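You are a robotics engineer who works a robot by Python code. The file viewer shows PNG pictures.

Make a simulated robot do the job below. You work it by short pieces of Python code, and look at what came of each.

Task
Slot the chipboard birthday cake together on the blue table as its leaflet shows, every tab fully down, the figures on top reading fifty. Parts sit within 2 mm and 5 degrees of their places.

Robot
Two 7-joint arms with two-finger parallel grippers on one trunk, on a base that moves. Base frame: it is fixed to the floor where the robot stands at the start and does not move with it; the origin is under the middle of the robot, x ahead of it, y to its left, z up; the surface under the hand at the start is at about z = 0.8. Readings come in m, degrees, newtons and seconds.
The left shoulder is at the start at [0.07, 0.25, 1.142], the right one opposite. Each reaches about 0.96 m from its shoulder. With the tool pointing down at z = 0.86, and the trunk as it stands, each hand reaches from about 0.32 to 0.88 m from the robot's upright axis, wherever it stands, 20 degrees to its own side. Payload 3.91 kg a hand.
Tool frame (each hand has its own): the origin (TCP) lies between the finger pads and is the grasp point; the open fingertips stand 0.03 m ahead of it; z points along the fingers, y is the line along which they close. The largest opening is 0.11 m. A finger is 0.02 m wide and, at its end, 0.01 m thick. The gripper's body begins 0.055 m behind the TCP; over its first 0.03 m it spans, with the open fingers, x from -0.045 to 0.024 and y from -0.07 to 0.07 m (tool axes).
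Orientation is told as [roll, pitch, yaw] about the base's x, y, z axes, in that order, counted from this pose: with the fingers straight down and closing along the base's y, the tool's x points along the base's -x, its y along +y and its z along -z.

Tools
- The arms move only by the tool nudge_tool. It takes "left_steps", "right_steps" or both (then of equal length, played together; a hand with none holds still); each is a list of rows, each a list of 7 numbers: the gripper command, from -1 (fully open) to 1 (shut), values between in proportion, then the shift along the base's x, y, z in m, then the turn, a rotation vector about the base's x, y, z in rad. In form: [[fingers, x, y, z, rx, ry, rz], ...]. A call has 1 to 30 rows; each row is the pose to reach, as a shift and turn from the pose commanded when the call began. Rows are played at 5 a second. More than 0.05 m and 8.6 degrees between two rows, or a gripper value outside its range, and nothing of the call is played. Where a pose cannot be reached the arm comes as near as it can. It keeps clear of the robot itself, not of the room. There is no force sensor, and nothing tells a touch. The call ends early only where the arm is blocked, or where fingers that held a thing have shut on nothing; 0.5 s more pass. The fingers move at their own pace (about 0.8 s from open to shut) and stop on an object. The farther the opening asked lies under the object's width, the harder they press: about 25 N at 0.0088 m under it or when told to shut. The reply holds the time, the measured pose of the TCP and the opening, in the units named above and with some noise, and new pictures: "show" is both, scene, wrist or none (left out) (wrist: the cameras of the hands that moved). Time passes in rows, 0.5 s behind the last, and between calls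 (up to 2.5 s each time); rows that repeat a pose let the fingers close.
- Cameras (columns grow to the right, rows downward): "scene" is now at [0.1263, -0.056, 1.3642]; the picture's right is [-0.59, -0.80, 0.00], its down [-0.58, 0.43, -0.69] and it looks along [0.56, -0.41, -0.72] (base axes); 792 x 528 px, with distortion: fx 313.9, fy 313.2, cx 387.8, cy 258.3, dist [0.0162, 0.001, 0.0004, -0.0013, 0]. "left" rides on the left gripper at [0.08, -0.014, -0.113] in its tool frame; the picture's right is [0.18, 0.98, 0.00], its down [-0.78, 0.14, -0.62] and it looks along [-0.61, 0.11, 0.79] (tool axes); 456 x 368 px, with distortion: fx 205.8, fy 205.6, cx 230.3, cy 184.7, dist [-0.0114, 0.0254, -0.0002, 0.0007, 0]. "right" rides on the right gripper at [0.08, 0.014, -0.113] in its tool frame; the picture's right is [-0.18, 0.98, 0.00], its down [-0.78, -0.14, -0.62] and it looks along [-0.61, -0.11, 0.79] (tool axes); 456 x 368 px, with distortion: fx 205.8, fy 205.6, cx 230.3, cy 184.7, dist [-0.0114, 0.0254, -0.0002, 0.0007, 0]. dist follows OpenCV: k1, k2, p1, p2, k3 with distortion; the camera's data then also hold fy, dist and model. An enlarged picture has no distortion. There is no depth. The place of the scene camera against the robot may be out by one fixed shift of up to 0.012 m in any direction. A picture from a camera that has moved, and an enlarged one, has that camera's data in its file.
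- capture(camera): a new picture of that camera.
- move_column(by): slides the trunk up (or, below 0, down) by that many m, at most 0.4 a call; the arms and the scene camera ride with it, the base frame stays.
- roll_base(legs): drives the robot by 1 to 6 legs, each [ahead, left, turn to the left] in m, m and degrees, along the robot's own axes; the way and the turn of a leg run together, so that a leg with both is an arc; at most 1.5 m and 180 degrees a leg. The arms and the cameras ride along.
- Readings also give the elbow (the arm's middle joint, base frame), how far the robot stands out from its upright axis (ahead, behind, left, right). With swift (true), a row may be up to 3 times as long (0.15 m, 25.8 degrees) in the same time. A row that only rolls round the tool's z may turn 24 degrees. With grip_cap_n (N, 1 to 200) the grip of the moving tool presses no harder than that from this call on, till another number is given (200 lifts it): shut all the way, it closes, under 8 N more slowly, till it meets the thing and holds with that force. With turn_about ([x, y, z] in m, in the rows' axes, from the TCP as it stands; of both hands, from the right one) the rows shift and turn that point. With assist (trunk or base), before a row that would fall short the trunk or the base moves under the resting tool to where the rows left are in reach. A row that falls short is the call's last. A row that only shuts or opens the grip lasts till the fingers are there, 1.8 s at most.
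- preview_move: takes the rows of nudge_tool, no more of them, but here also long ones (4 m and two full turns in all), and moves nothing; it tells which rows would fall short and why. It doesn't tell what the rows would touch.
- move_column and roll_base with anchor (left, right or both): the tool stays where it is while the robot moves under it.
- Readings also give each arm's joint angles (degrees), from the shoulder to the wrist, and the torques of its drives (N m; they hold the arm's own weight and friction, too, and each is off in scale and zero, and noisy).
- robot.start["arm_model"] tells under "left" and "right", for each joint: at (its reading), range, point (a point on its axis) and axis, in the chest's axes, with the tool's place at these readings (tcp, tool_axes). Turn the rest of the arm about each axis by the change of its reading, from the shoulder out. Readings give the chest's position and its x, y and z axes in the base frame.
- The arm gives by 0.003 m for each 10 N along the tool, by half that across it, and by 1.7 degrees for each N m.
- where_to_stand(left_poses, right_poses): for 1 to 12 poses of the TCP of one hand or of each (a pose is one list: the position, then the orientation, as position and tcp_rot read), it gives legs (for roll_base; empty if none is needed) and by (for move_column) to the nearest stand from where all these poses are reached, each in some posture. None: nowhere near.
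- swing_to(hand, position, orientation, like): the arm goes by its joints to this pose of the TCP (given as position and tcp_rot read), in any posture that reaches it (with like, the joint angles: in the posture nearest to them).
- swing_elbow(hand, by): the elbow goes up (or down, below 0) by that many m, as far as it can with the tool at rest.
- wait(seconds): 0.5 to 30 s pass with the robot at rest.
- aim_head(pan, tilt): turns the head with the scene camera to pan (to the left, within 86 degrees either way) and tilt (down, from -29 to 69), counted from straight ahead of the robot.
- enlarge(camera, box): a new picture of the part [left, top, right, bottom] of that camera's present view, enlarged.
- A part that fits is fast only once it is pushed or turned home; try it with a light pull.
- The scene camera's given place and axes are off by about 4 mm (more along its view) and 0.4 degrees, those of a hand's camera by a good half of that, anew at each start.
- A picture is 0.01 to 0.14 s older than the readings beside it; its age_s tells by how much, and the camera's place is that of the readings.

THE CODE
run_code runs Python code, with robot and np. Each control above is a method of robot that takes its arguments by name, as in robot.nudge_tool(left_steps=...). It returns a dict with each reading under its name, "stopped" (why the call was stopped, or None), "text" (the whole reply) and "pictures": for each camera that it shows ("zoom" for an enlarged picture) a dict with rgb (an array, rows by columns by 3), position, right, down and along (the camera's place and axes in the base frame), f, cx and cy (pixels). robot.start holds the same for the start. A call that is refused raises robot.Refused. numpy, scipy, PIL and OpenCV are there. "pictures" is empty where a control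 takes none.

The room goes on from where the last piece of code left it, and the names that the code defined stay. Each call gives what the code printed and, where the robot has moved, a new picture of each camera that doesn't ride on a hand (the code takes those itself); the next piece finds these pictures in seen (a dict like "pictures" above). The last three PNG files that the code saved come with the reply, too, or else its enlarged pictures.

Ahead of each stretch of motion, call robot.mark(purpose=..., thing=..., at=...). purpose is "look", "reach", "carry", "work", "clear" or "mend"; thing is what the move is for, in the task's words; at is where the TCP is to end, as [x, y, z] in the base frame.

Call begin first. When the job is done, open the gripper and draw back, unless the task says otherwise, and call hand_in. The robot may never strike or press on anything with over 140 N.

Request:
begin()

```text
The code runs in /workdir/runs/start0.
t: 0.0
left_position: [0.4961, -0.0681, 1.144]
left_tcp_rot: [0.1, 0.1, -0.1]
left_gripper_width: 0.11
left_joint angles: [100.8, 8.0, -73.5, 92.6, -78.1, 107.1, -92.1]
left_joint torques: [25.24, 1.0, 9.14, -0.32, 0.01, 0.25, 0.08]
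left_elbow: [0.4593, 0.2867, 1.2244]
right_position: [0.42, -0.5525, 1.0466]
right_tcp_rot: [0.0, 0.0, -0.1]
right_gripper_width: 0.1099
right_joint angles: [14.7, 109.5, -14.6, 111.3, 107.8, -84.0, 15.4]
right_joint torques: [4.6, 19.18, 10.59, -2.82, -0.02, 0.02, -0.09]
right_elbow: [0.0561, -0.6284, 1.2715]
trunk travel left (down, up): [-0.577, 0.363]
robot x, y, heading: [0.0004, -0.0004, 0.1]
stands out: [0.547, 0.29, 0.352, 0.708]
chest position: [0.0035, -0.0026, 1.1422]
chest axes: [[1.0, 0.0, -0.0031], [0.0, 1.0, 0.002], [0.0031, -0.002, 1.0]]
head pan, tilt: [-36.4, 46.1]
at 0 s; pictures: scene
```

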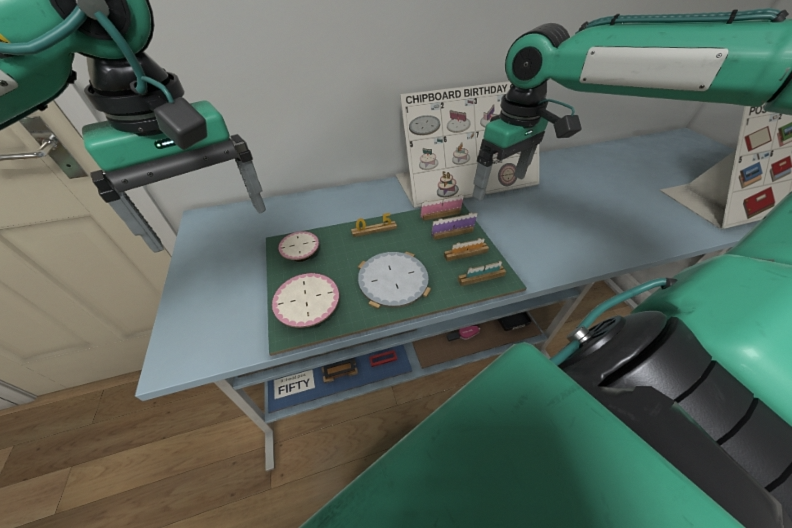

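```python
print(robot.start.keys())
print(robot.start['text'])
p=robot.start['pictures']['scene']
print({k:v for k,v in p.items() if k!='rgb'})
print(robot.start['arm_model'])
from PIL import Image
def save(rgb,name): Image.fromarray(rgb).save(name)
r=robot.enlarge(camera='scene',box=[390,75,550,210]); save(r['pictures']['zoom']['rgb'],'a.png'); print(r['text']); print(r['pictures']['zoom']['rgb'].shape)
r=robot.enlarge(camera='scene',box=[255,190,535,360]); save(r['pictures']['zoom']['rgb'],'b.png')
r=robot.enlarge(camera='scene',box=[255,300,555,430]); save(r['pictures']['zoom']['rgb'],'c.png')
```

```text
dict_keys(['stopped', 'text', 't', 'left_position', 'left_tcp_rot', 'left_gripper_width', 'left_joint angles', 'left_joint torques', 'left_elbow', 'right_position', 'right_tcp_rot', 'right_gripper_width', 'right_joint angles', 'right_joint torques', 'right_elbow', 'trunk travel left (down, up)', 'robot x, y, heading', 'stands out', 'chest position', 'chest axes', 'head pan, tilt', 'pictures', 'arm_model'])
t: 0.0
left_position: [0.4961, -0.0681, 1.144]
left_tcp_rot: [0.1, 0.1, -0.1]
left_gripper_width: 0.11
left_joint angles: [100.8, 8.0, -73.5, 92.6, -78.1, 107.1, -92.1]
left_joint torques: [25.24, 1.0, 9.14, -0.32, 0.01, 0.25, 0.08]
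left_elbow: [0.4593, 0.2867, 1.2244]
right_position: [0.42, -0.5525, 1.0466]
right_tcp_rot: [0.0, 0.0, -0.1]
right_gripper_width: 0.1099
right_joint angles: [14.7, 109.5, -14.6, 111.3, 107.8, -84.0, 15.4]
right_joint torques: [4.6, 19.18, 10.59, -2.82, -0.02, 0.02, -0.09]
right_elbow: [0.0561, -0.6284, 1.2715]
trunk travel left (down, up): [-0.577, 0.363]
robot x, y, heading: [0.0004, -0.0004, 0.1]
stands out: [0.547, 0.29, 0.352, 0.708]
chest position: [0.0035, -0.0026, 1.1422]
chest axes: [[1.0, 0.0, -0.0031], [0.0, 1.0, 0.002], [0.0031, -0.002, 1.0]]
head pan, tilt: [-36.4, 46.1]
{'position': array([ 0.1263, -0.056 ,  1.3642]), 'right': array([-5.936e-01, -8.047e-01,  2.000e-04]), 'down': array([-0.5821,  0.4292, -0.6906]), 'along': array([ 0.5556, -0.4101, -0.7233]), 'f': 313.9, 'cx': 387.8, 'cy': 258.3, 'fy': 313.2, 'dist': array([ 0.0162,  0.001 ,  0.0004, -0.0013,  0.    ]), 'model': 'radial', 'age_s': 0.107}
{'left': {'at': [100.83, 7.99, -73.54, 92.59, -78.07, 107.08, -92.06], 'range': [[-66.0, 170.0], [-23.0, 147.0], [-147.0, 147.0], [2.0, 144.0], [-164.0, 164.0], [-115.0, 115.0], [-172.0, 172.0]], 'point': [[0.0664, 0.1767, 0.0002], [0.0664, 0.2523, 0.0], [0.1831, 0.2691, 0.0227], [0.4568, 0.2891, 0.0816], [0.4802, 0.178, 0.1208], [0.4884, -0.0621, 0.1955], [0.4887, -0.0623, 0.1405]], 'axis': [[0.0, -1.0, 0.002], [-0.1909, 0.002, 0.9816], [-0.9721, -0.1394, -0.1888], [0.2217, -0.2826, -0.9333], [-0.0327, 0.9544, -0.2967], [0.9993, 0.0358, 0.0051], [-0.0052, 0.003, 1.0]], 'slides': [False, False, False, False, False, False, False], 'tcp': [0.4894, -0.0627, 0.0055], 'tool_axes': [[-1.0, 0.0001, -0.0052], [0.0001, 1.0, -0.003], [0.0052, -0.003, -1.0]]}, 'right': {'at': [14.7, 109.54, -14.6, 111.26, 107.82, -83.98, 15.43], 'range': [[-66.0, 170.0], [-23.0, 147.0],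 [-147.0, 147.0], [2.0, 144.0], [-164.0, 164.0], [-115.0, 115.0], [-172.0, 172.0]], 'point': [[0.0664, -0.1721, 0.0009], [0.0664, -0.2477, 0.001], [0.0561, -0.3607, 0.0401], [0.052, -0.626, 0.1315], [0.1712, -0.6131, 0.1258], [0.4127, -0.5469, 0.1007], [0.413, -0.5471, 0.0457]], 'axis': [[0.0, -1.0, 0.002], [-0.9665, -0.0005, -0.2567], [-0.0859, -0.9417, 0.3252], [0.0094, 0.3256, 0.9455], [0.9596, 0.263, -0.1001], [0.2648, -0.9643, 0.0058], [0.0061, -0.0043, -1.0]], 'slides': [False, False, False, False, False, False, False], 'tcp': [0.4138, -0.5477, -0.0893], 'tool_axes': [[-1.0, 0.0012, -0.0061], [0.0013, 1.0, -0.0043], [0.0061, -0.0043, -1.0]]}}
3.89 times; it has an f, cx and cy of its own
(524, 792, 3)
at 0 s; pictures: a.png, b.png, c.png
```

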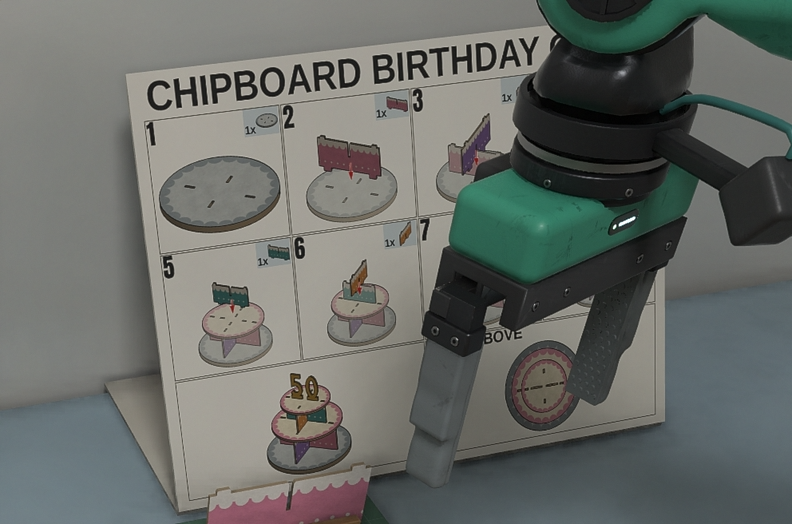

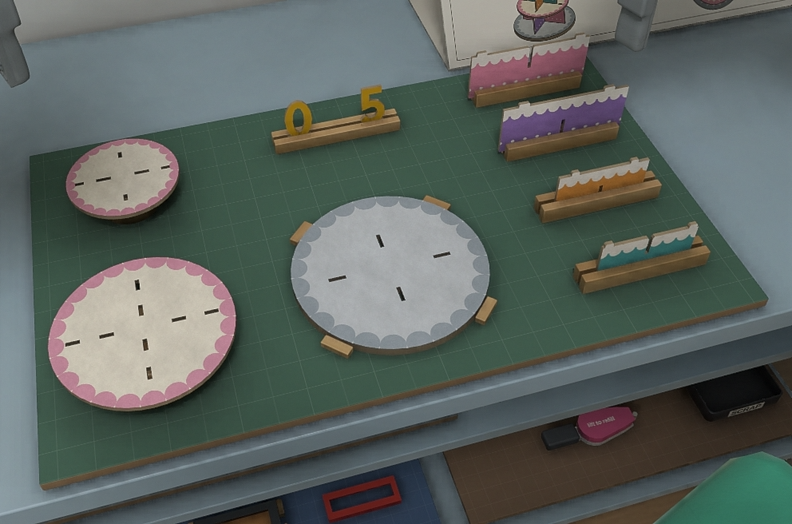

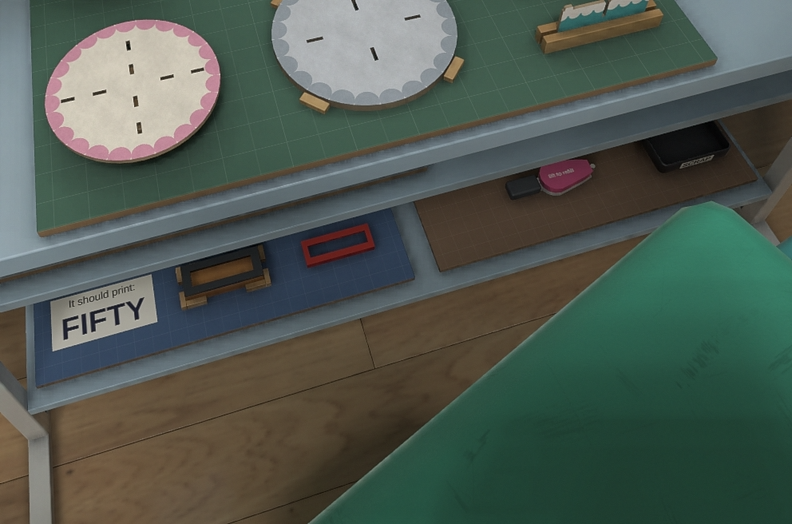

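```python
r=robot.capture(camera='right'); pr=r['pictures']['right']; save(pr['rgb'],'a.png'); print({k:v for k,v in pr.items() if k!='rgb'})
r=robot.capture(camera='left'); pl=r['pictures']['left']; save(pl['rgb'],'b.png'); print({k:v for k,v in pl.items() if k!='rgb'})
r=robot.enlarge(camera='scene',box=[395,85,527,210]); save(r['pictures']['zoom']['rgb'],'c.png'); print(r['text']); print({k:v for k,v in r['pictures']['zoom'].items() if k!='rgb'})
```

```text
{'position': array([ 0.3399, -0.5373,  1.1608]), 'right': array([ 1.779e-01,  9.841e-01, -3.000e-04]), 'down': array([ 0.7752, -0.1399,  0.616 ]), 'along': array([ 0.6062, -0.1098, -0.7878]), 'f': 205.8, 'cx': 230.3, 'cy': 184.7, 'fy': 205.6, 'dist': array([-0.0114,  0.0254, -0.0002,  0.0007,  0.    ]), 'model': 'radial', 'age_s': 0.121}
{'position': array([ 0.4138, -0.0818,  1.2574]), 'right': array([-1.788e-01,  9.839e-01,  5.000e-04]), 'down': array([0.7763, 0.1408, 0.6144]), 'along': array([ 0.6045,  0.1103, -0.789 ]), 'f': 205.8, 'cx': 230.3, 'cy': 184.7, 'fy': 205.6, 'dist': array([-0.0114,  0.0254, -0.0002,  0.0007,  0.    ]), 'model': 'radial', 'age_s': 0.104}
4.20 times; it has an f, cx and cy of its own
{'position': array([ 0.1263, -0.056 ,  1.3642]), 'right': array([-5.936e-01, -8.047e-01,  2.000e-04]), 'down': array([-0.5821,  0.4292, -0.6906]), 'along': array([ 0.5556, -0.4101, -0.7233]), 'f': 1318.9, 'cx': 88.8, 'cy': 726.6, 'age_s': 0.107}
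at 0 s; pictures: a.png, b.png, c.png
```

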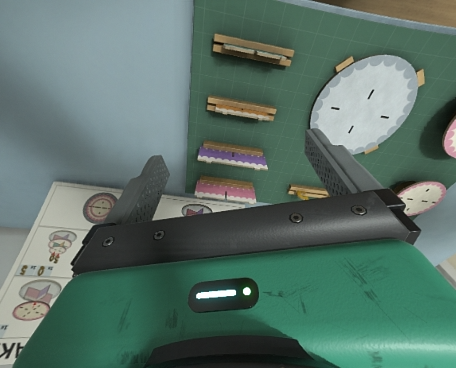

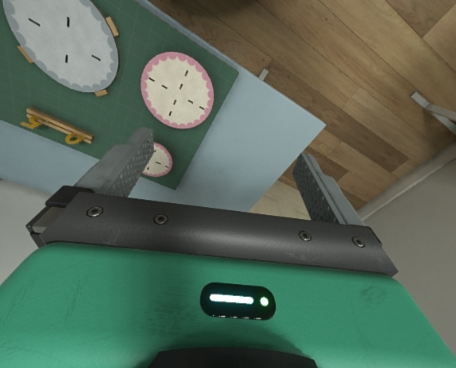

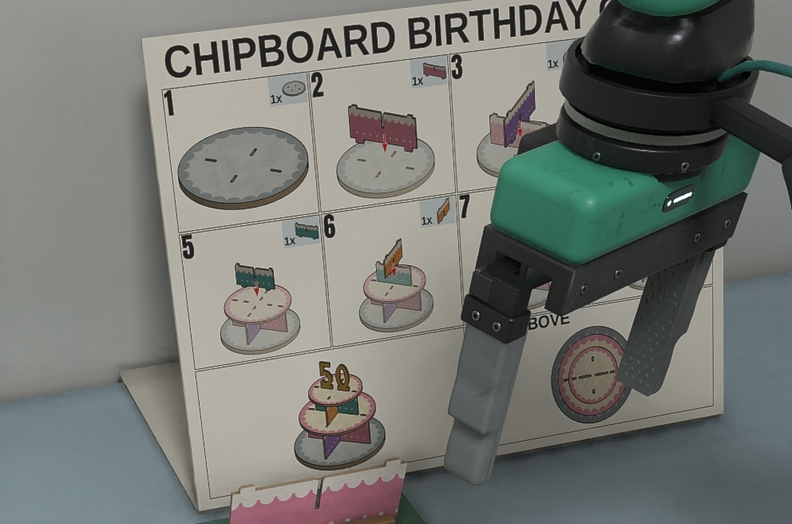

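```python
def zoom(cam,box,name=None):
    r=robot.enlarge(camera=cam,box=[float(b) for b in box]); z=r['pictures']['zoom']
    if name: save(z['rgb'],name)
    return z
z=zoom('scene',[402,98,490,150],'a.png')
z=zoom('scene',[405,130,493,205],'b.png')
z=zoom('right',[0,180,150,368],'c.png')
save(z['rgb'][::-1,::-1].copy(),'c.png')
```

```text
at 0 s; pictures: a.png, b.png, c.png
```

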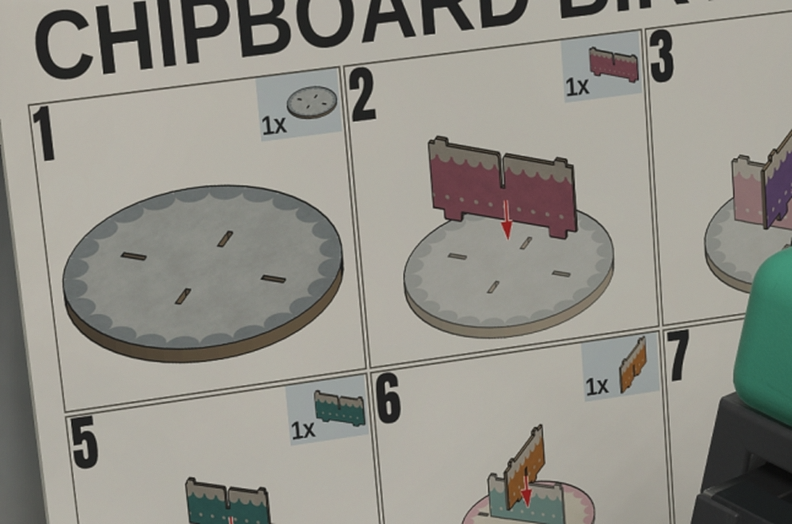

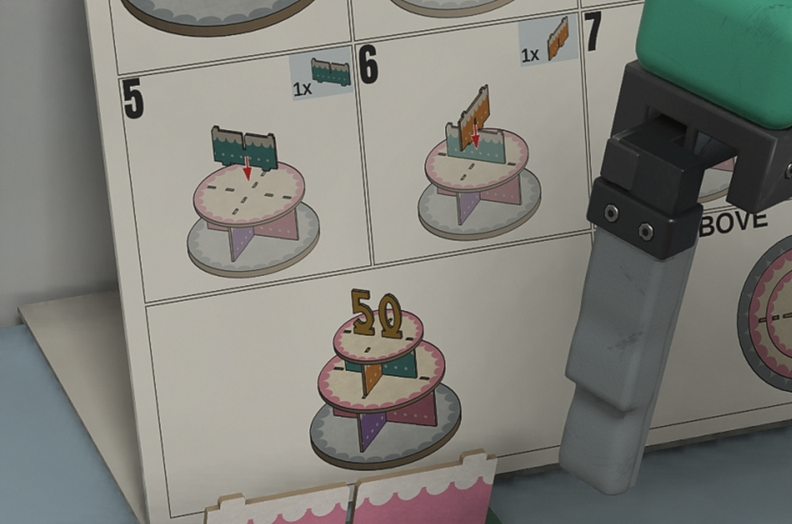

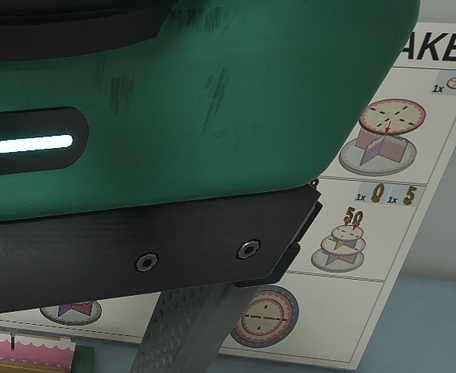

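```python
import cv2, pickle
Z={}
def zc(cam,cx,cy,k,name=None,key=None):
    W,H=(792,528) if cam=='scene' else (456,368)
    w,h=W/k/2,H/k/2
    cx=min(max(cx,w),W-w); cy=min(max(cy,h),H-h)
    z=zoom(cam,[cx-w,cy-h,cx+w,cy+h],name)
    if key: Z[key]=z
    return z
z=zc('scene',394,279,6,'a.png','s_base'); print(z['f'],z['cx'],z['cy'],z['rgb'].shape)
z=zc('scene',455,222,6,'b.png','s_big')
z=zc('scene',470,262,6,'c.png','s_small')
```

```text
1865.9 358.8 138.6 (524, 792, 3)
at 0 s; pictures: a.png, b.png, c.png
```

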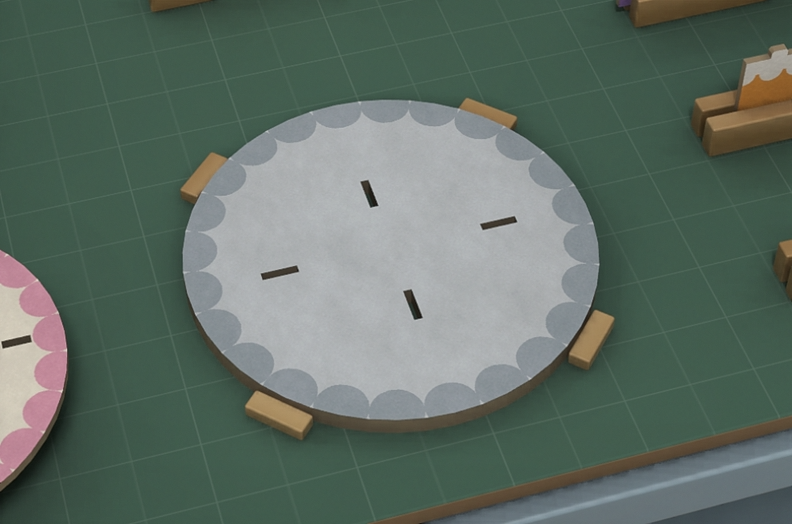

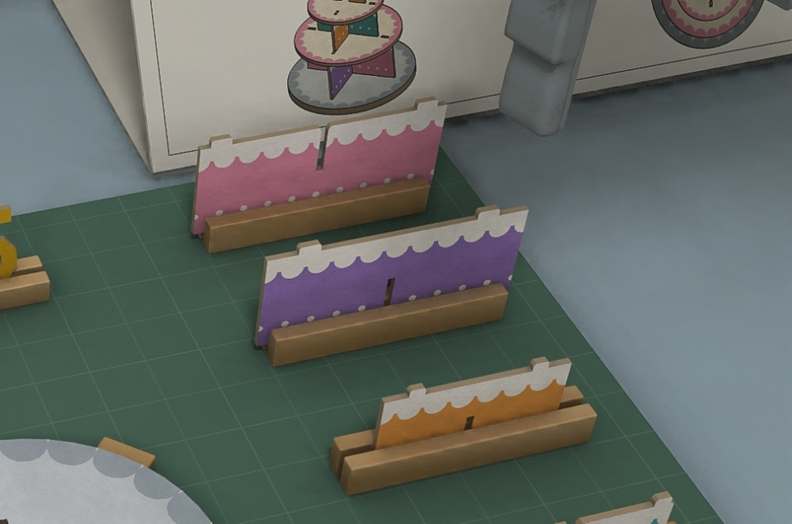

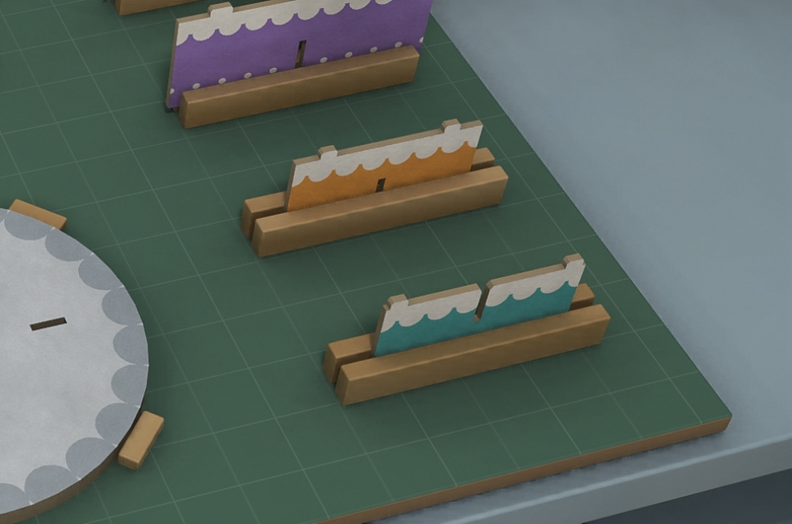

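```python
z=zc('scene',306,299,6,'a.png','s_d1')
z=zc('scene',299,247,6,'b.png','s_d2')
z=zc('scene',374,226,6,'c.png','s_fig')
```

```text
at 0 s; pictures: a.png, b.png, c.png
```

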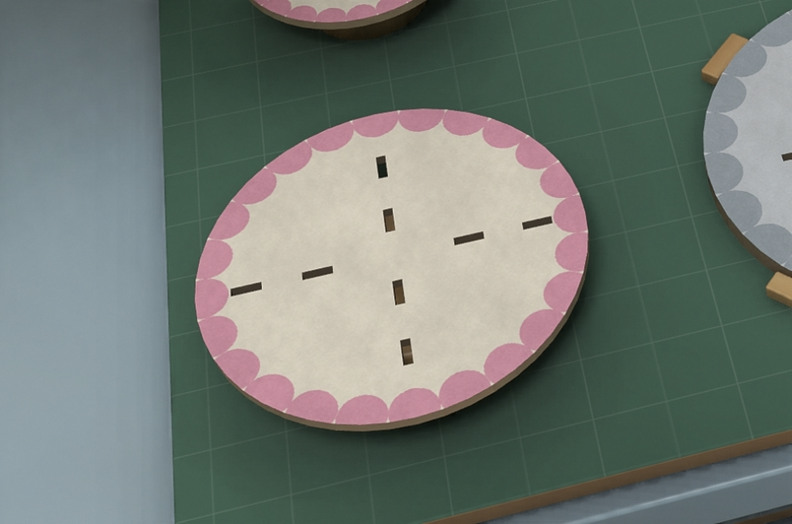

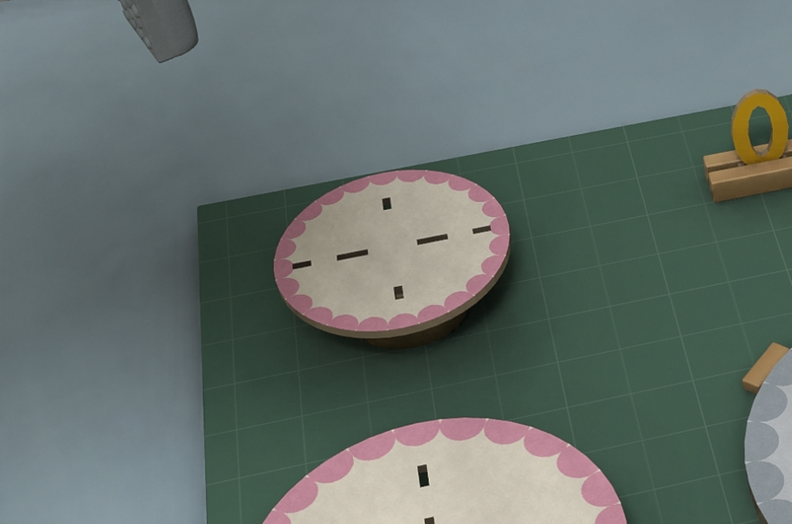

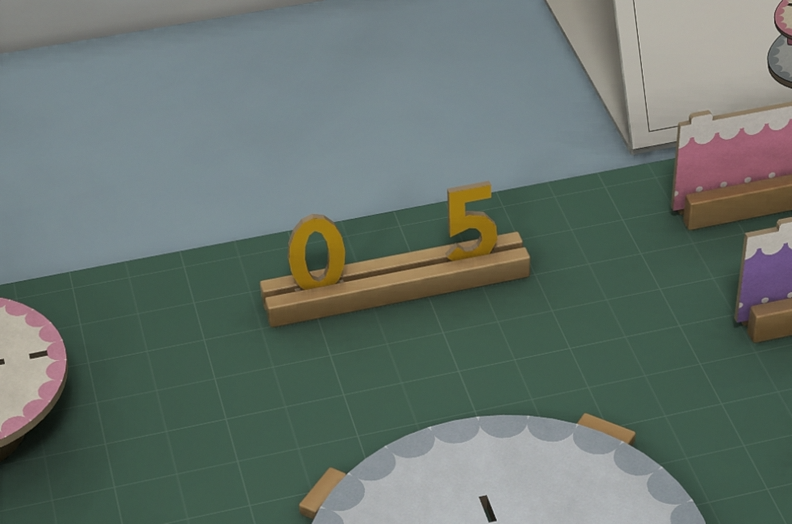

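```python
z=zc('right',364,105,3.2,'a.png','r_base')
z=zc('right',240,130,2.0,'b.png','r_racks')
z=zc('left',177,100,3.0,'c.png','l_d1')
z=zc('left',65,60,3.0,None,'l_base')
```

```text
at 0 s; pictures: a.png, b.png, c.png
```

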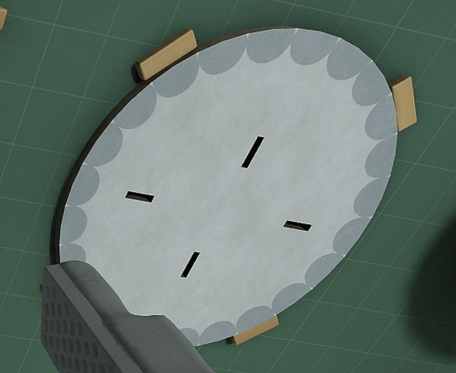

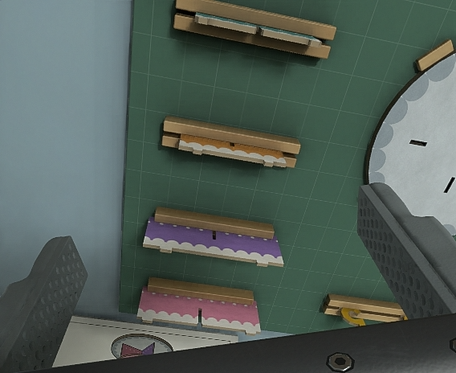

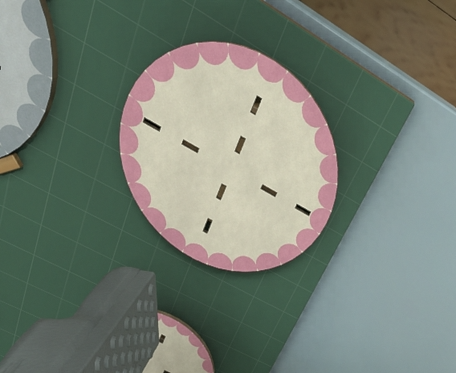

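```python
from scipy.spatial.transform import Rotation as Rot
from scipy import ndimage as ndi
from scipy.optimize import least_squares
np.set_printoptions(precision=4,suppress=True,linewidth=160)
def camR(p):
    M=np.array([p['right'],p['down'],p['along']],float).T
    u,s,vt=np.linalg.svd(M); return u@vt
def ray(p,uv):
    u,v=uv
    if 'dist' in p:
        K=np.array([[p['f'],0,p['cx']],[0,p['fy'],p['cy']],[0,0,1.]])
        x,y=cv2.undistortPoints(np.array([[[u,v]]],float),K,np.array(p['dist'],float))[0,0]
    else: x,y=(u-p['cx'])/p['f'],(v-p['cy'])/p['f']
    d=camR(p)@np.array([x,y,1.]); return np.array(p['position'],float),d/np.linalg.norm(d)
def onz(p,uv,z):
    o,d=ray(p,uv); return o+d*(z-o[2])/d[2]
def proj(p,X):
    X=np.atleast_2d(X); q=(X-p['position'])@camR(p)
    if 'dist' in p:
        K=np.array([[p['f'],0,p['cx']],[0,p['fy'],p['cy']],[0,0,1.]])
        return cv2.projectPoints(q,np.zeros(3),np.zeros(3),K,np.array(p['dist'],float))[0][:,0]
    return np.c_[p['f']*q[:,0]/q[:,2]+p['cx'],p['f']*q[:,1]/q[:,2]+p['cy']]
def tri(obs):
    A=np.zeros((3,3));b=np.zeros(3);rs=[ray(p,uv) for p,uv in obs]
    for o,d in rs:
        M=np.eye(3)-np.outer(d,d);A+=M;b+=M@o
    X=np.linalg.solve(A,b)
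    return X,[round(1000*np.linalg.norm((np.eye(3)-np.outer(d,d))@(X-o)),2) for o,d in rs]
def blobs(p,thr=0.62,amin=25,amax=5000,k=31):
    g=p['rgb'].astype(float).mean(2)
    bg=cv2.morphologyEx(g.astype(np.float32),cv2.MORPH_CLOSE,np.ones((k,k),np.uint8))
    m=(g<thr*bg)&(bg>110)
    L,n=ndi.label(m);out=[]
    for i in range(1,n+1):
        ys,xs=np.nonzero(L==i)
        if amin<len(xs)<amax:
            out.append((round(xs.mean(),2),round(ys.mean(),2),len(xs)))
    return out
for k in ['s_base','r_base','l_base','s_d1','l_d1','s_d2']: print(k,blobs(Z[k]))
save(Z['l_base']['rgb'],'a.png')
```

```text
s_base [(np.float64(788.25), np.float64(45.68), 28), (np.float64(725.86), np.float64(108.99), 265), (np.float64(451.49), np.float64(104.28), 68), (np.float64(513.47), np.float64(126.56), 36), (np.float64(225.78), np.float64(154.3), 50), (np.float64(368.88), np.float64(193.29), 225), (np.float64(190.96), np.float64(203.44), 130), (np.float64(498.38), np.float64(222.56), 232), (np.float64(279.34), np.float64(272.29), 251), (np.float64(578.08), np.float64(332.38), 426), (np.float64(412.53), np.float64(304.25), 268), (np.float64(16.01), np.float64(341.3), 219), (np.float64(277.94), np.float64(397.16), 637)]
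r_base [(np.float64(3.25), np.float64(3.57), 56), (np.float64(177.38), np.float64(60.94), 544), (np.float64(393.84), np.float64(82.05), 165), (np.float64(252.24), np.float64(151.59), 215), (np.float64(139.19), np.float64(196.27), 193), (np.float64(296.94), np.float64(225.32), 176), (np.float64(189.9), np.float64(264.03), 157), (np.float64(225.64), np.float64(340.83), 107)]
l_base [(np.float64(271.7), np.float64(4.42), 106), (np.float64(448.97), np.float64(4.04), 133), (np.float64(325.33), np.float64(86.47), 342), (np.float64(204.1), np.float64(70.92), 200), (np.float64(110.39), np.float64(77.62), 193), (np.float64(63.43), np.float64(141.22), 81), (np.float64(281.15), np.float64(171.92), 150), (np.float64(194.81), np.float64(177.4), 149), (np.float64(447.33), np.float64(235.44), 98), (np.float64(300.65), np.float64(268.31), 128), (np.float64(88.24), np.float64(345.59), 98), (np.float64(143.0), np.float64(369.32), 65)]
s_d1 [(np.float64(786.17), np.float64(5.58), 120), (np.float64(746.57), np.float64(35.35), 51), (np.float64(711.73), np.float64(84.79), 121), (np.float64(786.7), np.float64(156.45), 67), (np.float64(381.36), np.float64(166.66), 205), (np.float64(388.52), np.float64(219.56), 222), (np.float64(536.84), np.float64(222.36), 217), (np.float64(468.4), np.float64(237.88), 222), (np.float64(775.37), np.float64(269.17), 294), (np.float64(316.99), np.float64(272.42), 233), (np.float64(181.95), np.float64(302.06), 1271), (np.float64(398.18), np.float64(291.7), 242), (np.float64(245.76), np.float64(288.66), 237), (np.float64(406.26), np.float64(351.41), 261)]
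l_d1 [(np.float64(42.0), np.float64(4.0), 30), (np.float64(312.18), np.float64(4.27), 157), (np.float64(255.65), np.float64(104.75), 108), (np.float64(451.58), np.float64(101.15), 52), (np.float64(151.48), np.float64(123.99), 100), (np.float64(239.62), np.float64(144.45), 96), (np.float64(189.89), np.float64(145.78), 92), (np.float64(13.03), np.float64(154.47), 94), (np.float64(220.73), np.float64(191.4), 85), (np.float64(268.45), np.float64(190.25), 80), (np.float64(331.16), np.float64(229.65), 1894), (np.float64(302.53), np.float64(209.49), 77), (np.float64(207.09), np.float64(225.31), 75), (np.float64(321.7), np.float64(268.17), 66), (np.float64(160.64), np.float64(338.3), 47)]
s_d2 [(np.float64(195.1), np.float64(35.19), 70), (np.float64(168.93), np.float64(58.43), 30), (np.float64(750.82), np.float64(161.23), 399), (np.float64(450.37), np.float64(166.58), 911), (np.float64(339.46), np.float64(182.73), 267), (np.float64(386.18), np.float64(203.3), 93), (np.float64(481.4), np.float64(229.22), 97), (np.float64(431.63), np.float64(238.93), 167), (np.float64(351.92), np.float64(254.5), 173), (np.float64(300.98), np.float64(264.48), 105), (np.float64(398.21), np.float64(292.27), 107), (np.float64(787.12), np.float64(345.22), 32), (np.float64(752.97), np.float64(393.48), 124), (np.float64(422.84), np.float64(475.42), 200), (np.float64(762.24), np.float64(518.78), 58), (np.float64(429.08), np.float64(520.28), 61)]
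at 0 s; pictures: a.png
```

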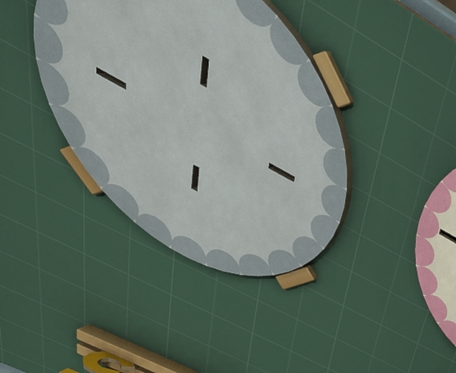

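```python
obs={'far':[(368.88,193.29),(189.9,264.03),(194.81,177.4)],'right':[(498.38,222.56),(139.19,196.27),(110.39,77.62)],'left':[(279.34,272.29),(296.94,225.32),(281.15,171.92)],'near':[(412.53,304.25),(252.24,151.59),(204.1,70.92)]}
P=[Z['s_base'],Z['r_base'],Z['l_base']]
for k,o in obs.items():
    print(k,tri(list(zip(P,o))),tri(list(zip(P[1:],o[1:]))),tri(list(zip(P[:2],o[:2]))))
o1=[(381.36,166.66),(388.52,219.56),(398.18,291.7),(406.26,351.41),(536.84,222.36),(468.4,237.88),(316.99,272.42),(245.76,288.66)]
o2=[(207.09,225.31),(220.73,191.4),(239.62,144.45),(255.65,104.75),(151.48,123.99),(189.89,145.78),(268.45,190.25),(302.53,209.49)]
for a,b in zip(o1,o2): print(tri([(Z['s_d1'],a),(Z['l_d1'],b)]))
```

```text
far (array([ 0.5182, -0.3568,  0.8211]), [np.float64(6.49), np.float64(1.19), np.float64(5.8)]) (array([ 0.5162, -0.3605,  0.8257]), [np.float64(0.11), np.float64(0.11)]) (array([ 0.5228, -0.3538,  0.8132]), [np.float64(0.18), np.float64(0.18)])
right (array([ 0.476 , -0.3881,  0.8214]), [np.float64(6.66), np.float64(1.39), np.float64(5.88)]) (array([ 0.4743, -0.3916,  0.8263]), [np.float64(0.18), np.float64(0.18)]) (array([ 0.4803, -0.3856,  0.8128]), [np.float64(0.43), np.float64(0.43)])
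left (array([ 0.5063, -0.3058,  0.8204]), [np.float64(6.49), np.float64(1.12), np.float64(5.9)]) (array([ 0.5044, -0.31  ,  0.8249]), [np.float64(0.06), np.float64(0.06)]) (array([ 0.5104, -0.302 ,  0.8133]), [np.float64(0.23), np.float64(0.23)])
near (array([ 0.4639, -0.337 ,  0.8208]), [np.float64(6.62), np.float64(1.32), np.float64(5.96)]) (array([ 0.4623, -0.341 ,  0.8254]), [np.float64(0.33), np.float64(0.33)]) (array([ 0.4677, -0.3336,  0.8131]), [np.float64(0.53), np.float64(0.53)])
(array([ 0.5707, -0.1687,  0.8487]), [np.float64(5.59), np.float64(5.59)])
(array([ 0.5473, -0.1602,  0.8489]), [np.float64(5.59), np.float64(5.59)])
(array([ 0.5173, -0.1492,  0.8491]), [np.float64(5.61), np.float64(5.61)])
(array([ 0.4938, -0.1406,  0.8493]), [np.float64(5.6), np.float64(5.6)])
(array([ 0.5141, -0.2004,  0.8519]), [np.float64(5.78), np.float64(5.78)])
(array([ 0.5227, -0.1785,  0.8506]), [np.float64(5.73), np.float64(5.73)])
(array([ 0.542 , -0.1307,  0.8471]), [np.float64(5.4), np.float64(5.4)])
(array([ 0.551 , -0.1084,  0.8454]), [np.float64(5.18), np.float64(5.18)])
at 0 s; pictures: none, as the robot has not moved
```

```python
import time
for i in range(4):
    t=time.time(); r=robot.capture(camera='left'); p=r['pictures']['left']; print(time.time()-t,p['position'],p['along'],p['right'])
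print(r.keys(), r['text'])
print([m for m in dir(robot) if not m.startswith('_')])
r=robot.preview_move(right_steps=[[-1,0.05,0,0,0,0,0]]); print(r)
z=zc('scene',175,170,3,'a.png','s_lgrip')
z=zc('scene',520,145,4,'b.png','s_rgrip')
```

```text
0.5258054733276367 [ 0.4138 -0.0818  1.2574] [ 0.6045  0.1103 -0.789 ] [-0.1788  0.9839  0.0005]
0.4886023998260498 [ 0.4138 -0.0818  1.2574] [ 0.6045  0.1103 -0.789 ] [-0.1788  0.9839  0.0005]
0.36264514923095703 [ 0.4138 -0.0818  1.2574] [ 0.6045  0.1103 -0.789 ] [-0.1788  0.9839  0.0005]
0.392031192779541 [ 0.4138 -0.0818  1.2574] [ 0.6045  0.1103 -0.789 ] [-0.1788  0.9839  0.0005]
dict_keys(['stopped', 'text', 'taken', 'pictures']) taken
['Refused', 'start']
{'stopped': None, 'text': 'every row is in reach', 'every row is in reach': '', 'pictures': {}}
at 0 s; pictures: scene, a.png, b.png
```

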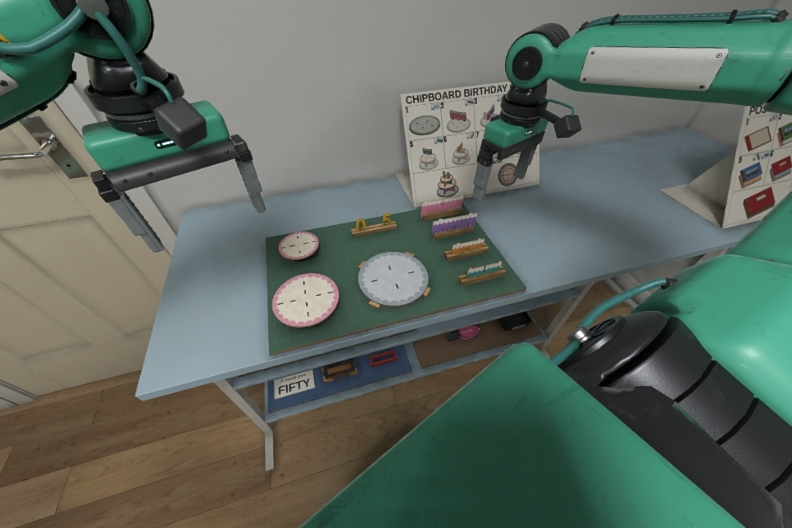

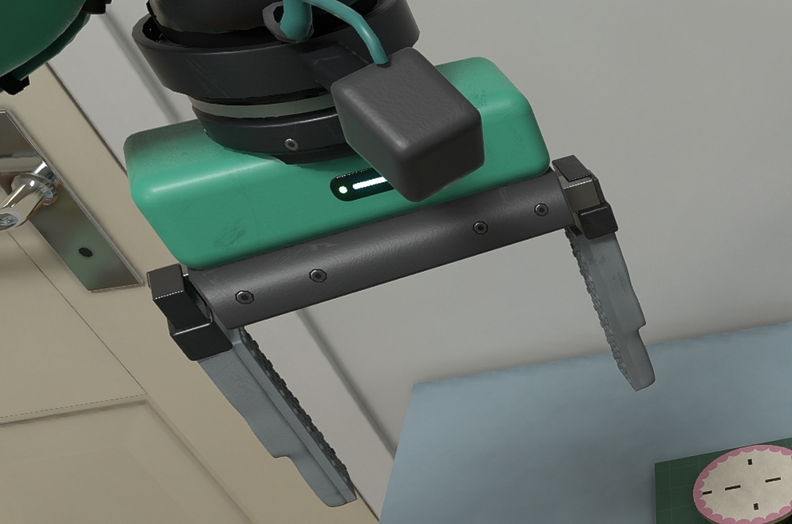

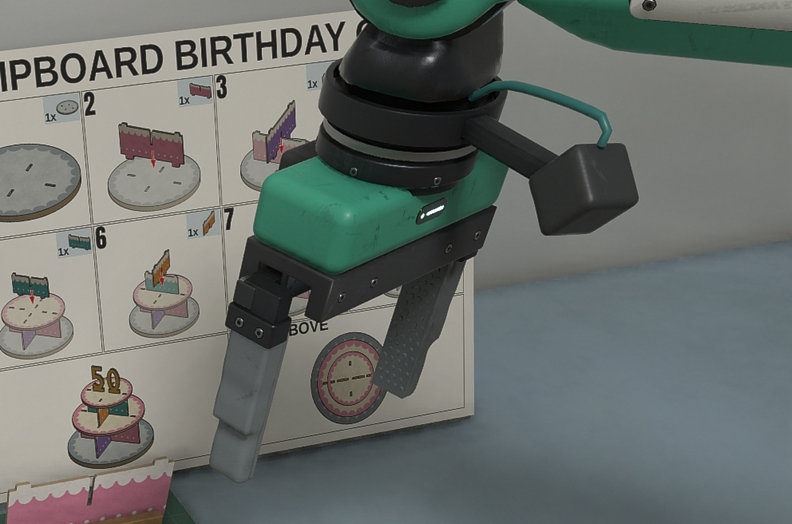

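```python
def grid(imgs,name,nc=2):
    h=max(i.shape[0] for i in imgs); w=max(i.shape[1] for i in imgs)
    nr=(len(imgs)+nc-1)//nc
    G=np.zeros((nr*h,nc*w,3),np.uint8)
    for k,i in enumerate(imgs): G[(k//nc)*h:(k//nc)*h+i.shape[0],(k%nc)*w:(k%nc)*w+i.shape[1]]=i
    save(G,name)
a=zc('left',128,215,4,None,'l_sc1'); b=zc('left',332,238,4,None,'l_sc2')
c=zc('right',133,238,4,None,'r_sc1'); d=zc('right',327,214,4,None,'r_sc2')
print(a['rgb'].shape)
grid([a['rgb'],b['rgb'],c['rgb'],d['rgb']],'a.png')
a=zc('left',125,160,4,None,'l_f1'); b=zc('left',320,185,4,None,'l_f2')
c=zc('right',140,187,4,None,'r_f1'); d=zc('right',335,160,4,None,'r_f2')
grid([a['rgb'],b['rgb'],c['rgb'],d['rgb']],'b.png')
a=zc('scene',175,168,6,None,'s_lsc'); b=zc('scene',510,160,6,None,'s_rsc')
grid([a['rgb'],b['rgb']],'c.png',1)
```

```text
(373, 456, 3)
at 0 s; pictures: a.png, b.png, c.png
```

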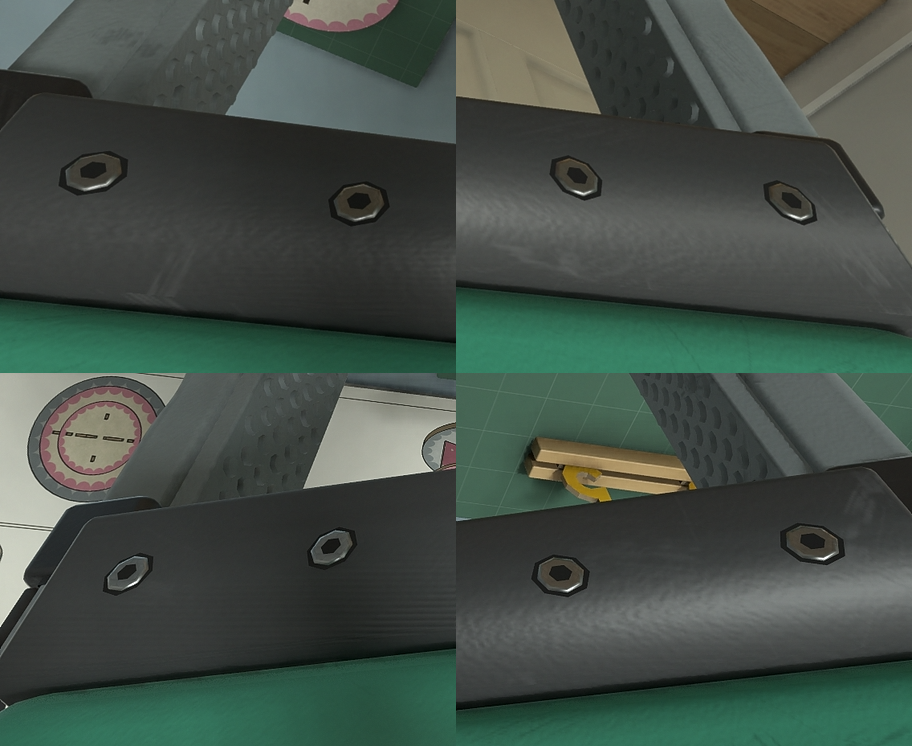

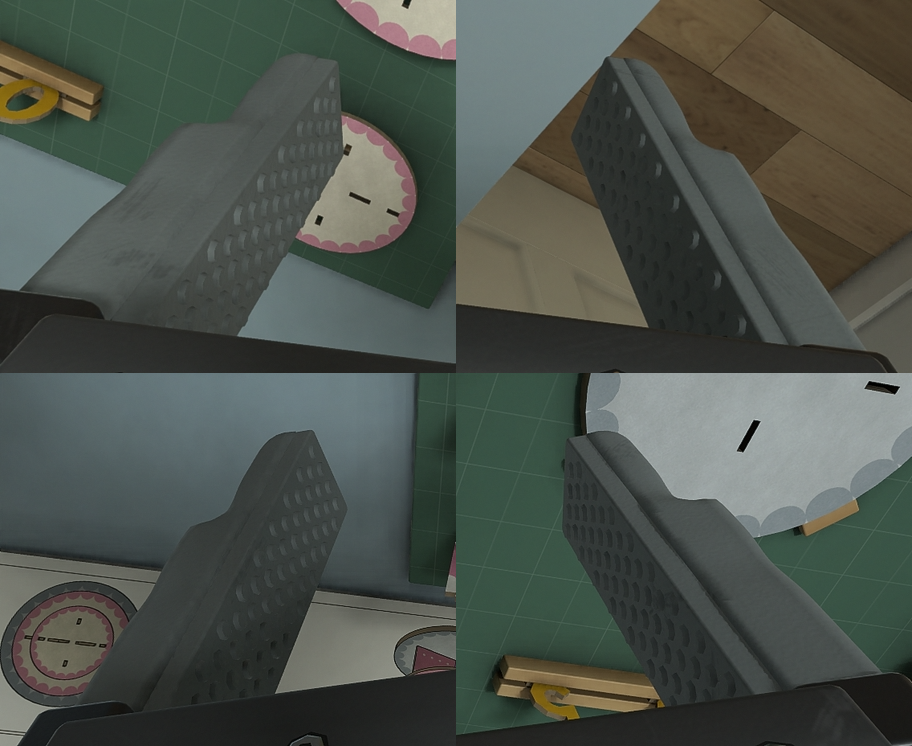

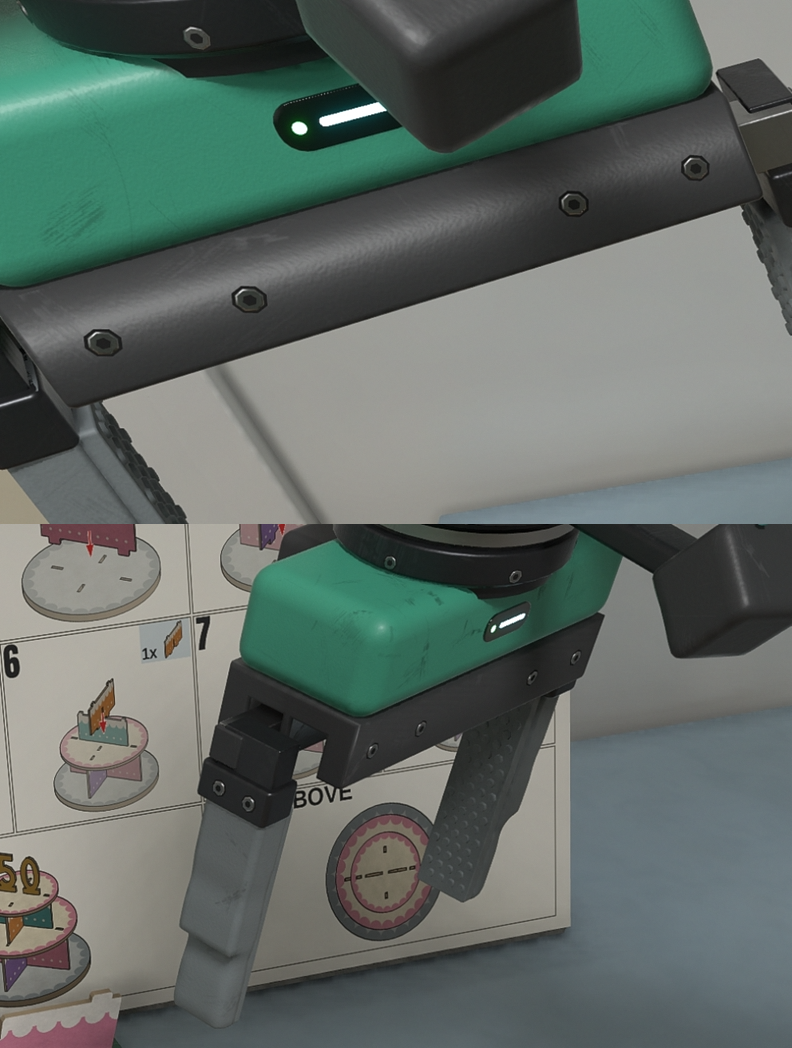

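```python
def mount(hand):
    s=1 if hand=='right' else -1
    az=np.radians(10.28); el=np.radians(52.03)
    al=np.array([-np.cos(el)*np.cos(az),-s*np.cos(el)*np.sin(az),np.sin(el)])
    ri=np.array([-s*np.sin(az),np.cos(az),0]); dn=np.cross(al,ri)
    return np.array([ri,dn,al]).T,np.array([0.08,s*0.0144,-0.113])
def toolpose(p,hand):
    Rm,tm=mount(hand); R=camR(p)@Rm.T
    return R,np.array(p['position'])-R@tm
R0=np.diag([-1.,1,-1])
def rpy(R): return Rot.from_matrix(R@R0.T).as_euler('xyz',degrees=True)
def fromrpy(a): return Rot.from_euler('xyz',a,degrees=True).as_matrix()@R0
for k in Z: Z[k]['cam']={'s':'scene','l':'left','r':'right'}[k[0]]
T0={'left':toolpose(pl,'left'),'right':toolpose(pr,'right')}
for h in T0: print(h,T0[h][1],rpy(T0[h][0]))
CAL={c:np.zeros(6) for c in ['scene','left','right']}
def cor(p,cal=None):
    e=(cal or CAL)[p['cam']]; R=camR(p)
    q=dict(p); q['position']=np.array(p['position'])+R@e[:3]
    R2=R@Rot.from_rotvec(e[3:]).as_matrix(); q['right'],q['down'],q['along']=R2.T
    return q
WOBS=[]  # (name,pic,uv,sigma)
for k,o in obs.items():
    for p,uv in zip(P,o): WOBS.append(('b_'+k,p,uv,0.5))
for i,(a,b) in enumerate(zip(o1,o2)):
    WOBS.append((f'd1_{i}',Z['s_d1'],a,0.6)); WOBS.append((f'd1_{i}',Z['l_d1'],b,0.6))
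TOBS=[('left','l_sc1',0,(93,171)),('left','l_sc1',1,(359,202)),('left','l_sc2',2,(120,175)),('left','l_sc2',3,(336,201)),
('right','r_sc1',0,(128,200)),('right','r_sc1',1,(332,174)),('right','r_sc2',2,(104,200)),('right','r_sc2',3,(357,168)),
('left','s_lsc',3,(102,343)),('left','s_lsc',2,(248,299)),('left','s_lsc',1,(573,204)),('left','s_lsc',0,(695,168)),
('right','s_rsc',3,(373,227)),('right','s_rsc',2,(421,204)),('right','s_rsc',1,(532,154)),('right','s_rsc',0,(576,134)),
('left','l_f1',4,(338,60)),('left','l_f1',5,(342,153)),('left','l_f2',6,(153,56)),('left','l_f2',7,(115,136)),
('right','r_f1',4,(314,57)),('right','r_f1',5,(347,135)),('right','r_f2',6,(111,65)),('right','r_f2',7,(107,158))]
TOBS=[(T0[h],Z[k],i,(uv[0]-.5,uv[1]-.5)) for h,k,i,uv in TOBS]
def tpts(g):
    sx,sz,y1,y2,fx,fy,fz=g
    return np.array([[sx,-y2,sz],[sx,-y1,sz],[sx,y1,sz],[sx,y2,sz],[fx,-fy,fz],[-fx,-fy,fz],[fx,fy,fz],[-fx,fy,fz]])
FLAT=[['b_far','b_near','b_left','b_right'],[f'd1_{i}' for i in range(8)]]
def BA(verbose=True):
    global CAL,WP,GP
    names=sorted({o[0] for o in WOBS}); ix={n:i for i,n in enumerate(names)}
    X0=[tri([(cor(o[1]),o[2]) for o in WOBS if o[0]==n])[0] for n in names]
    cams=['scene','left','right']
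    x0=np.r_[np.concatenate([CAL[c] for c in cams]),[0.024,-0.05,0.028,0.05,0.009,0.055,0.03],np.ravel(X0)]
    def f(x):
        cal={c:x[6*i:6*i+6] for i,c in enumerate(cams)}; g=x[18:25]; X=x[25:].reshape(-1,3); r=[]
        cache={}
        def cc(p):
            if id(p) not in cache: cache[id(p)]=cor(p,cal)
            return cache[id(p)]
        for n,p,uv,s in WOBS: r+=list((proj(cc(p),X[ix[n]])[0]-uv)/s)
        tp=tpts(g)
        for (R,t),p,i,uv in TOBS: r+=list((proj(cc(p),R@tp[i]+t)[0]-uv)/(1.0 if i<4 else 1.5))
        r+=list(x[0:3]/0.008)+list(x[3:6]/0.007)
        for j in (6,12): r+=list(x[j:j+3]/0.0025)+list(x[j+3:j+6]/0.004)
        r+=[(g[5]-0.055)/0.0005,(g[6]-0.03)/0.002]
        for F in FLAT:
            zz=np.array([X[ix[n],2] for n in F if n in ix]); r+=list((zz-zz.mean())/0.0001)
        return np.array(r)
    s=least_squares(f,x0,x_scale=0.001)
    x=s.x; CAL={c:x[6*i:6*i+6] for i,c in enumerate(cams)}; GP=x[18:25]; WP={n:x[25:].reshape(-1,3)[ix[n]] for n in names}
    sd=np.sqrt(np.diag(np.linalg.inv(s.jac.T@s.jac)))
    if verbose:
        print('rms',np.sqrt(np.mean(s.fun**2)),'max',np.abs(s.fun).max())
        for i,c in enumerate(cams): print(c,CAL[c][:3]*1000,np.degrees(CAL[c][3:]),'sd',sd[6*i:6*i+3]*1000,np.degrees(sd[6*i+3:6*i+6]))
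        print('grip',GP)
        for n in names: print(n,WP[n],sd[25+3*ix[n]:28+3*ix[n]]*1000)
    return s
s=BA()
```

```text
left [ 0.4937 -0.0673  1.1443] [0.0179 0.0636 0.0214]
right [ 0.42   -0.5517  1.0479] [-0.0271 -0.0515  0.0346]
rms 0.444105189364582 max 1.7077322110190547
scene [10.9382 -6.8325 -0.3081] [-0.0907 -0.4371  0.225 ] sd [0.9487 1.3116 1.1086] [0.1166 0.0971 0.0642]
left [2.3097 1.249  4.2693] [-0.2461 -0.066   0.1988] sd [0.1888 0.8614 1.2136] [0.1178 0.0708 0.049 ]
right [-2.058   1.3109  0.604 ] [0.0999 0.0723 0.321 ] sd [0.2136 0.8713 1.215 ] [0.1327 0.0888 0.0589]
grip [ 0.023  -0.0642  0.0251  0.0458  0.0095  0.0554  0.0288]
b_far [ 0.5207 -0.3586  0.8205] [0.9276 0.3307 1.5909]
b_left [ 0.5088 -0.3074  0.8205] [0.911  0.3032 1.5913]
b_near [ 0.4662 -0.3386  0.8205] [0.8618 0.2931 1.5849]
b_right [ 0.4784 -0.39    0.8205] [0.8768 0.3234 1.5861]
d1_0 [ 0.5759 -0.1713  0.8462] [1.0104 0.355  1.6932]
d1_1 [ 0.5525 -0.1627  0.8462] [0.9604 0.3302 1.6929]
d1_2 [ 0.5223 -0.1516  0.8462] [0.9025 0.3001 1.6925]
d1_3 [ 0.4988 -0.143   0.8462] [0.8623 0.2782 1.692 ]
d1_4 [ 0.5201 -0.2041  0.8462] [0.9032 0.3191 1.6919]
d1_5 [ 0.5284 -0.1816  0.8462] [0.916  0.3131 1.6923]
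d1_6 [ 0.5464 -0.1327  0.8462] [0.9459 0.3257 1.6931]
d1_7 [ 0.5546 -0.1103  0.8462] [0.9606 0.3432 1.6934]
at 0 s; pictures: none, as the robot has not moved
```

```python
def zc(cam,cx,cy,k,name=None,key=None):
    W,H=(792,528) if cam=='scene' else (456,368)
    w,h=W/k/2,H/k/2
    cx=min(max(cx,w),W-w); cy=min(max(cy,h),H-h)
    z=zoom(cam,[cx-w,cy-h,cx+w,cy+h],name); z['cam']=cam
    if key: Z[key]=z
    return z
def cap(cam):
    p=robot.capture(camera=cam)['pictures'][cam]; p['cam']=cam; return p
def zat(cam,X,k,name=None,key=None,p=None):
    p=p or cap(cam); uv=proj(cor(p),X)[0]
    return zc(cam,uv[0],uv[1],k,name,key)
C0=np.mean([WP[n] for n in FLAT[0]],0)
d=WP['b_left']-WP['b_right']; YAW=np.degrees(np.arctan2(d[1],d[0]))-90; print(C0,YAW,np.linalg.norm(d))
d=WP['d1_7']-WP['d1_4']; print(np.degrees(np.arctan2(d[1],d[0]))-90,np.linalg.norm(d))
RT=Rot.from_euler('z',YAW,degrees=True).as_matrix(); OT=np.array([C0[0],C0[1],0])
def W(u,v,z): return OT+RT@np.array([u,v,z])
def UV(X): return (np.asarray(X)-OT)@RT
a=zc('left',245,85,4,None,'l_mc'); b=zc('scene',270,355,6,None,'s_mc')
grid([a['rgb'],b['rgb']],'a.png')
a=zc('right',232,172,4,None,'r_big'); b=zc('right',242,110,5,None,'r_or'); c=zc('right',252,52,5,None,'r_te'); d=zc('left',58,125,5,None,'l_fig')
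grid([a['rgb'],b['rgb'],c['rgb'],d['rgb']],'b.png')
```

```text
[ 0.4935 -0.3486  0.8205] -20.230830707183827 0.08800432473185381
-20.186708901338946 0.09993968822598949
at 0 s; pictures: a.png, b.png
```

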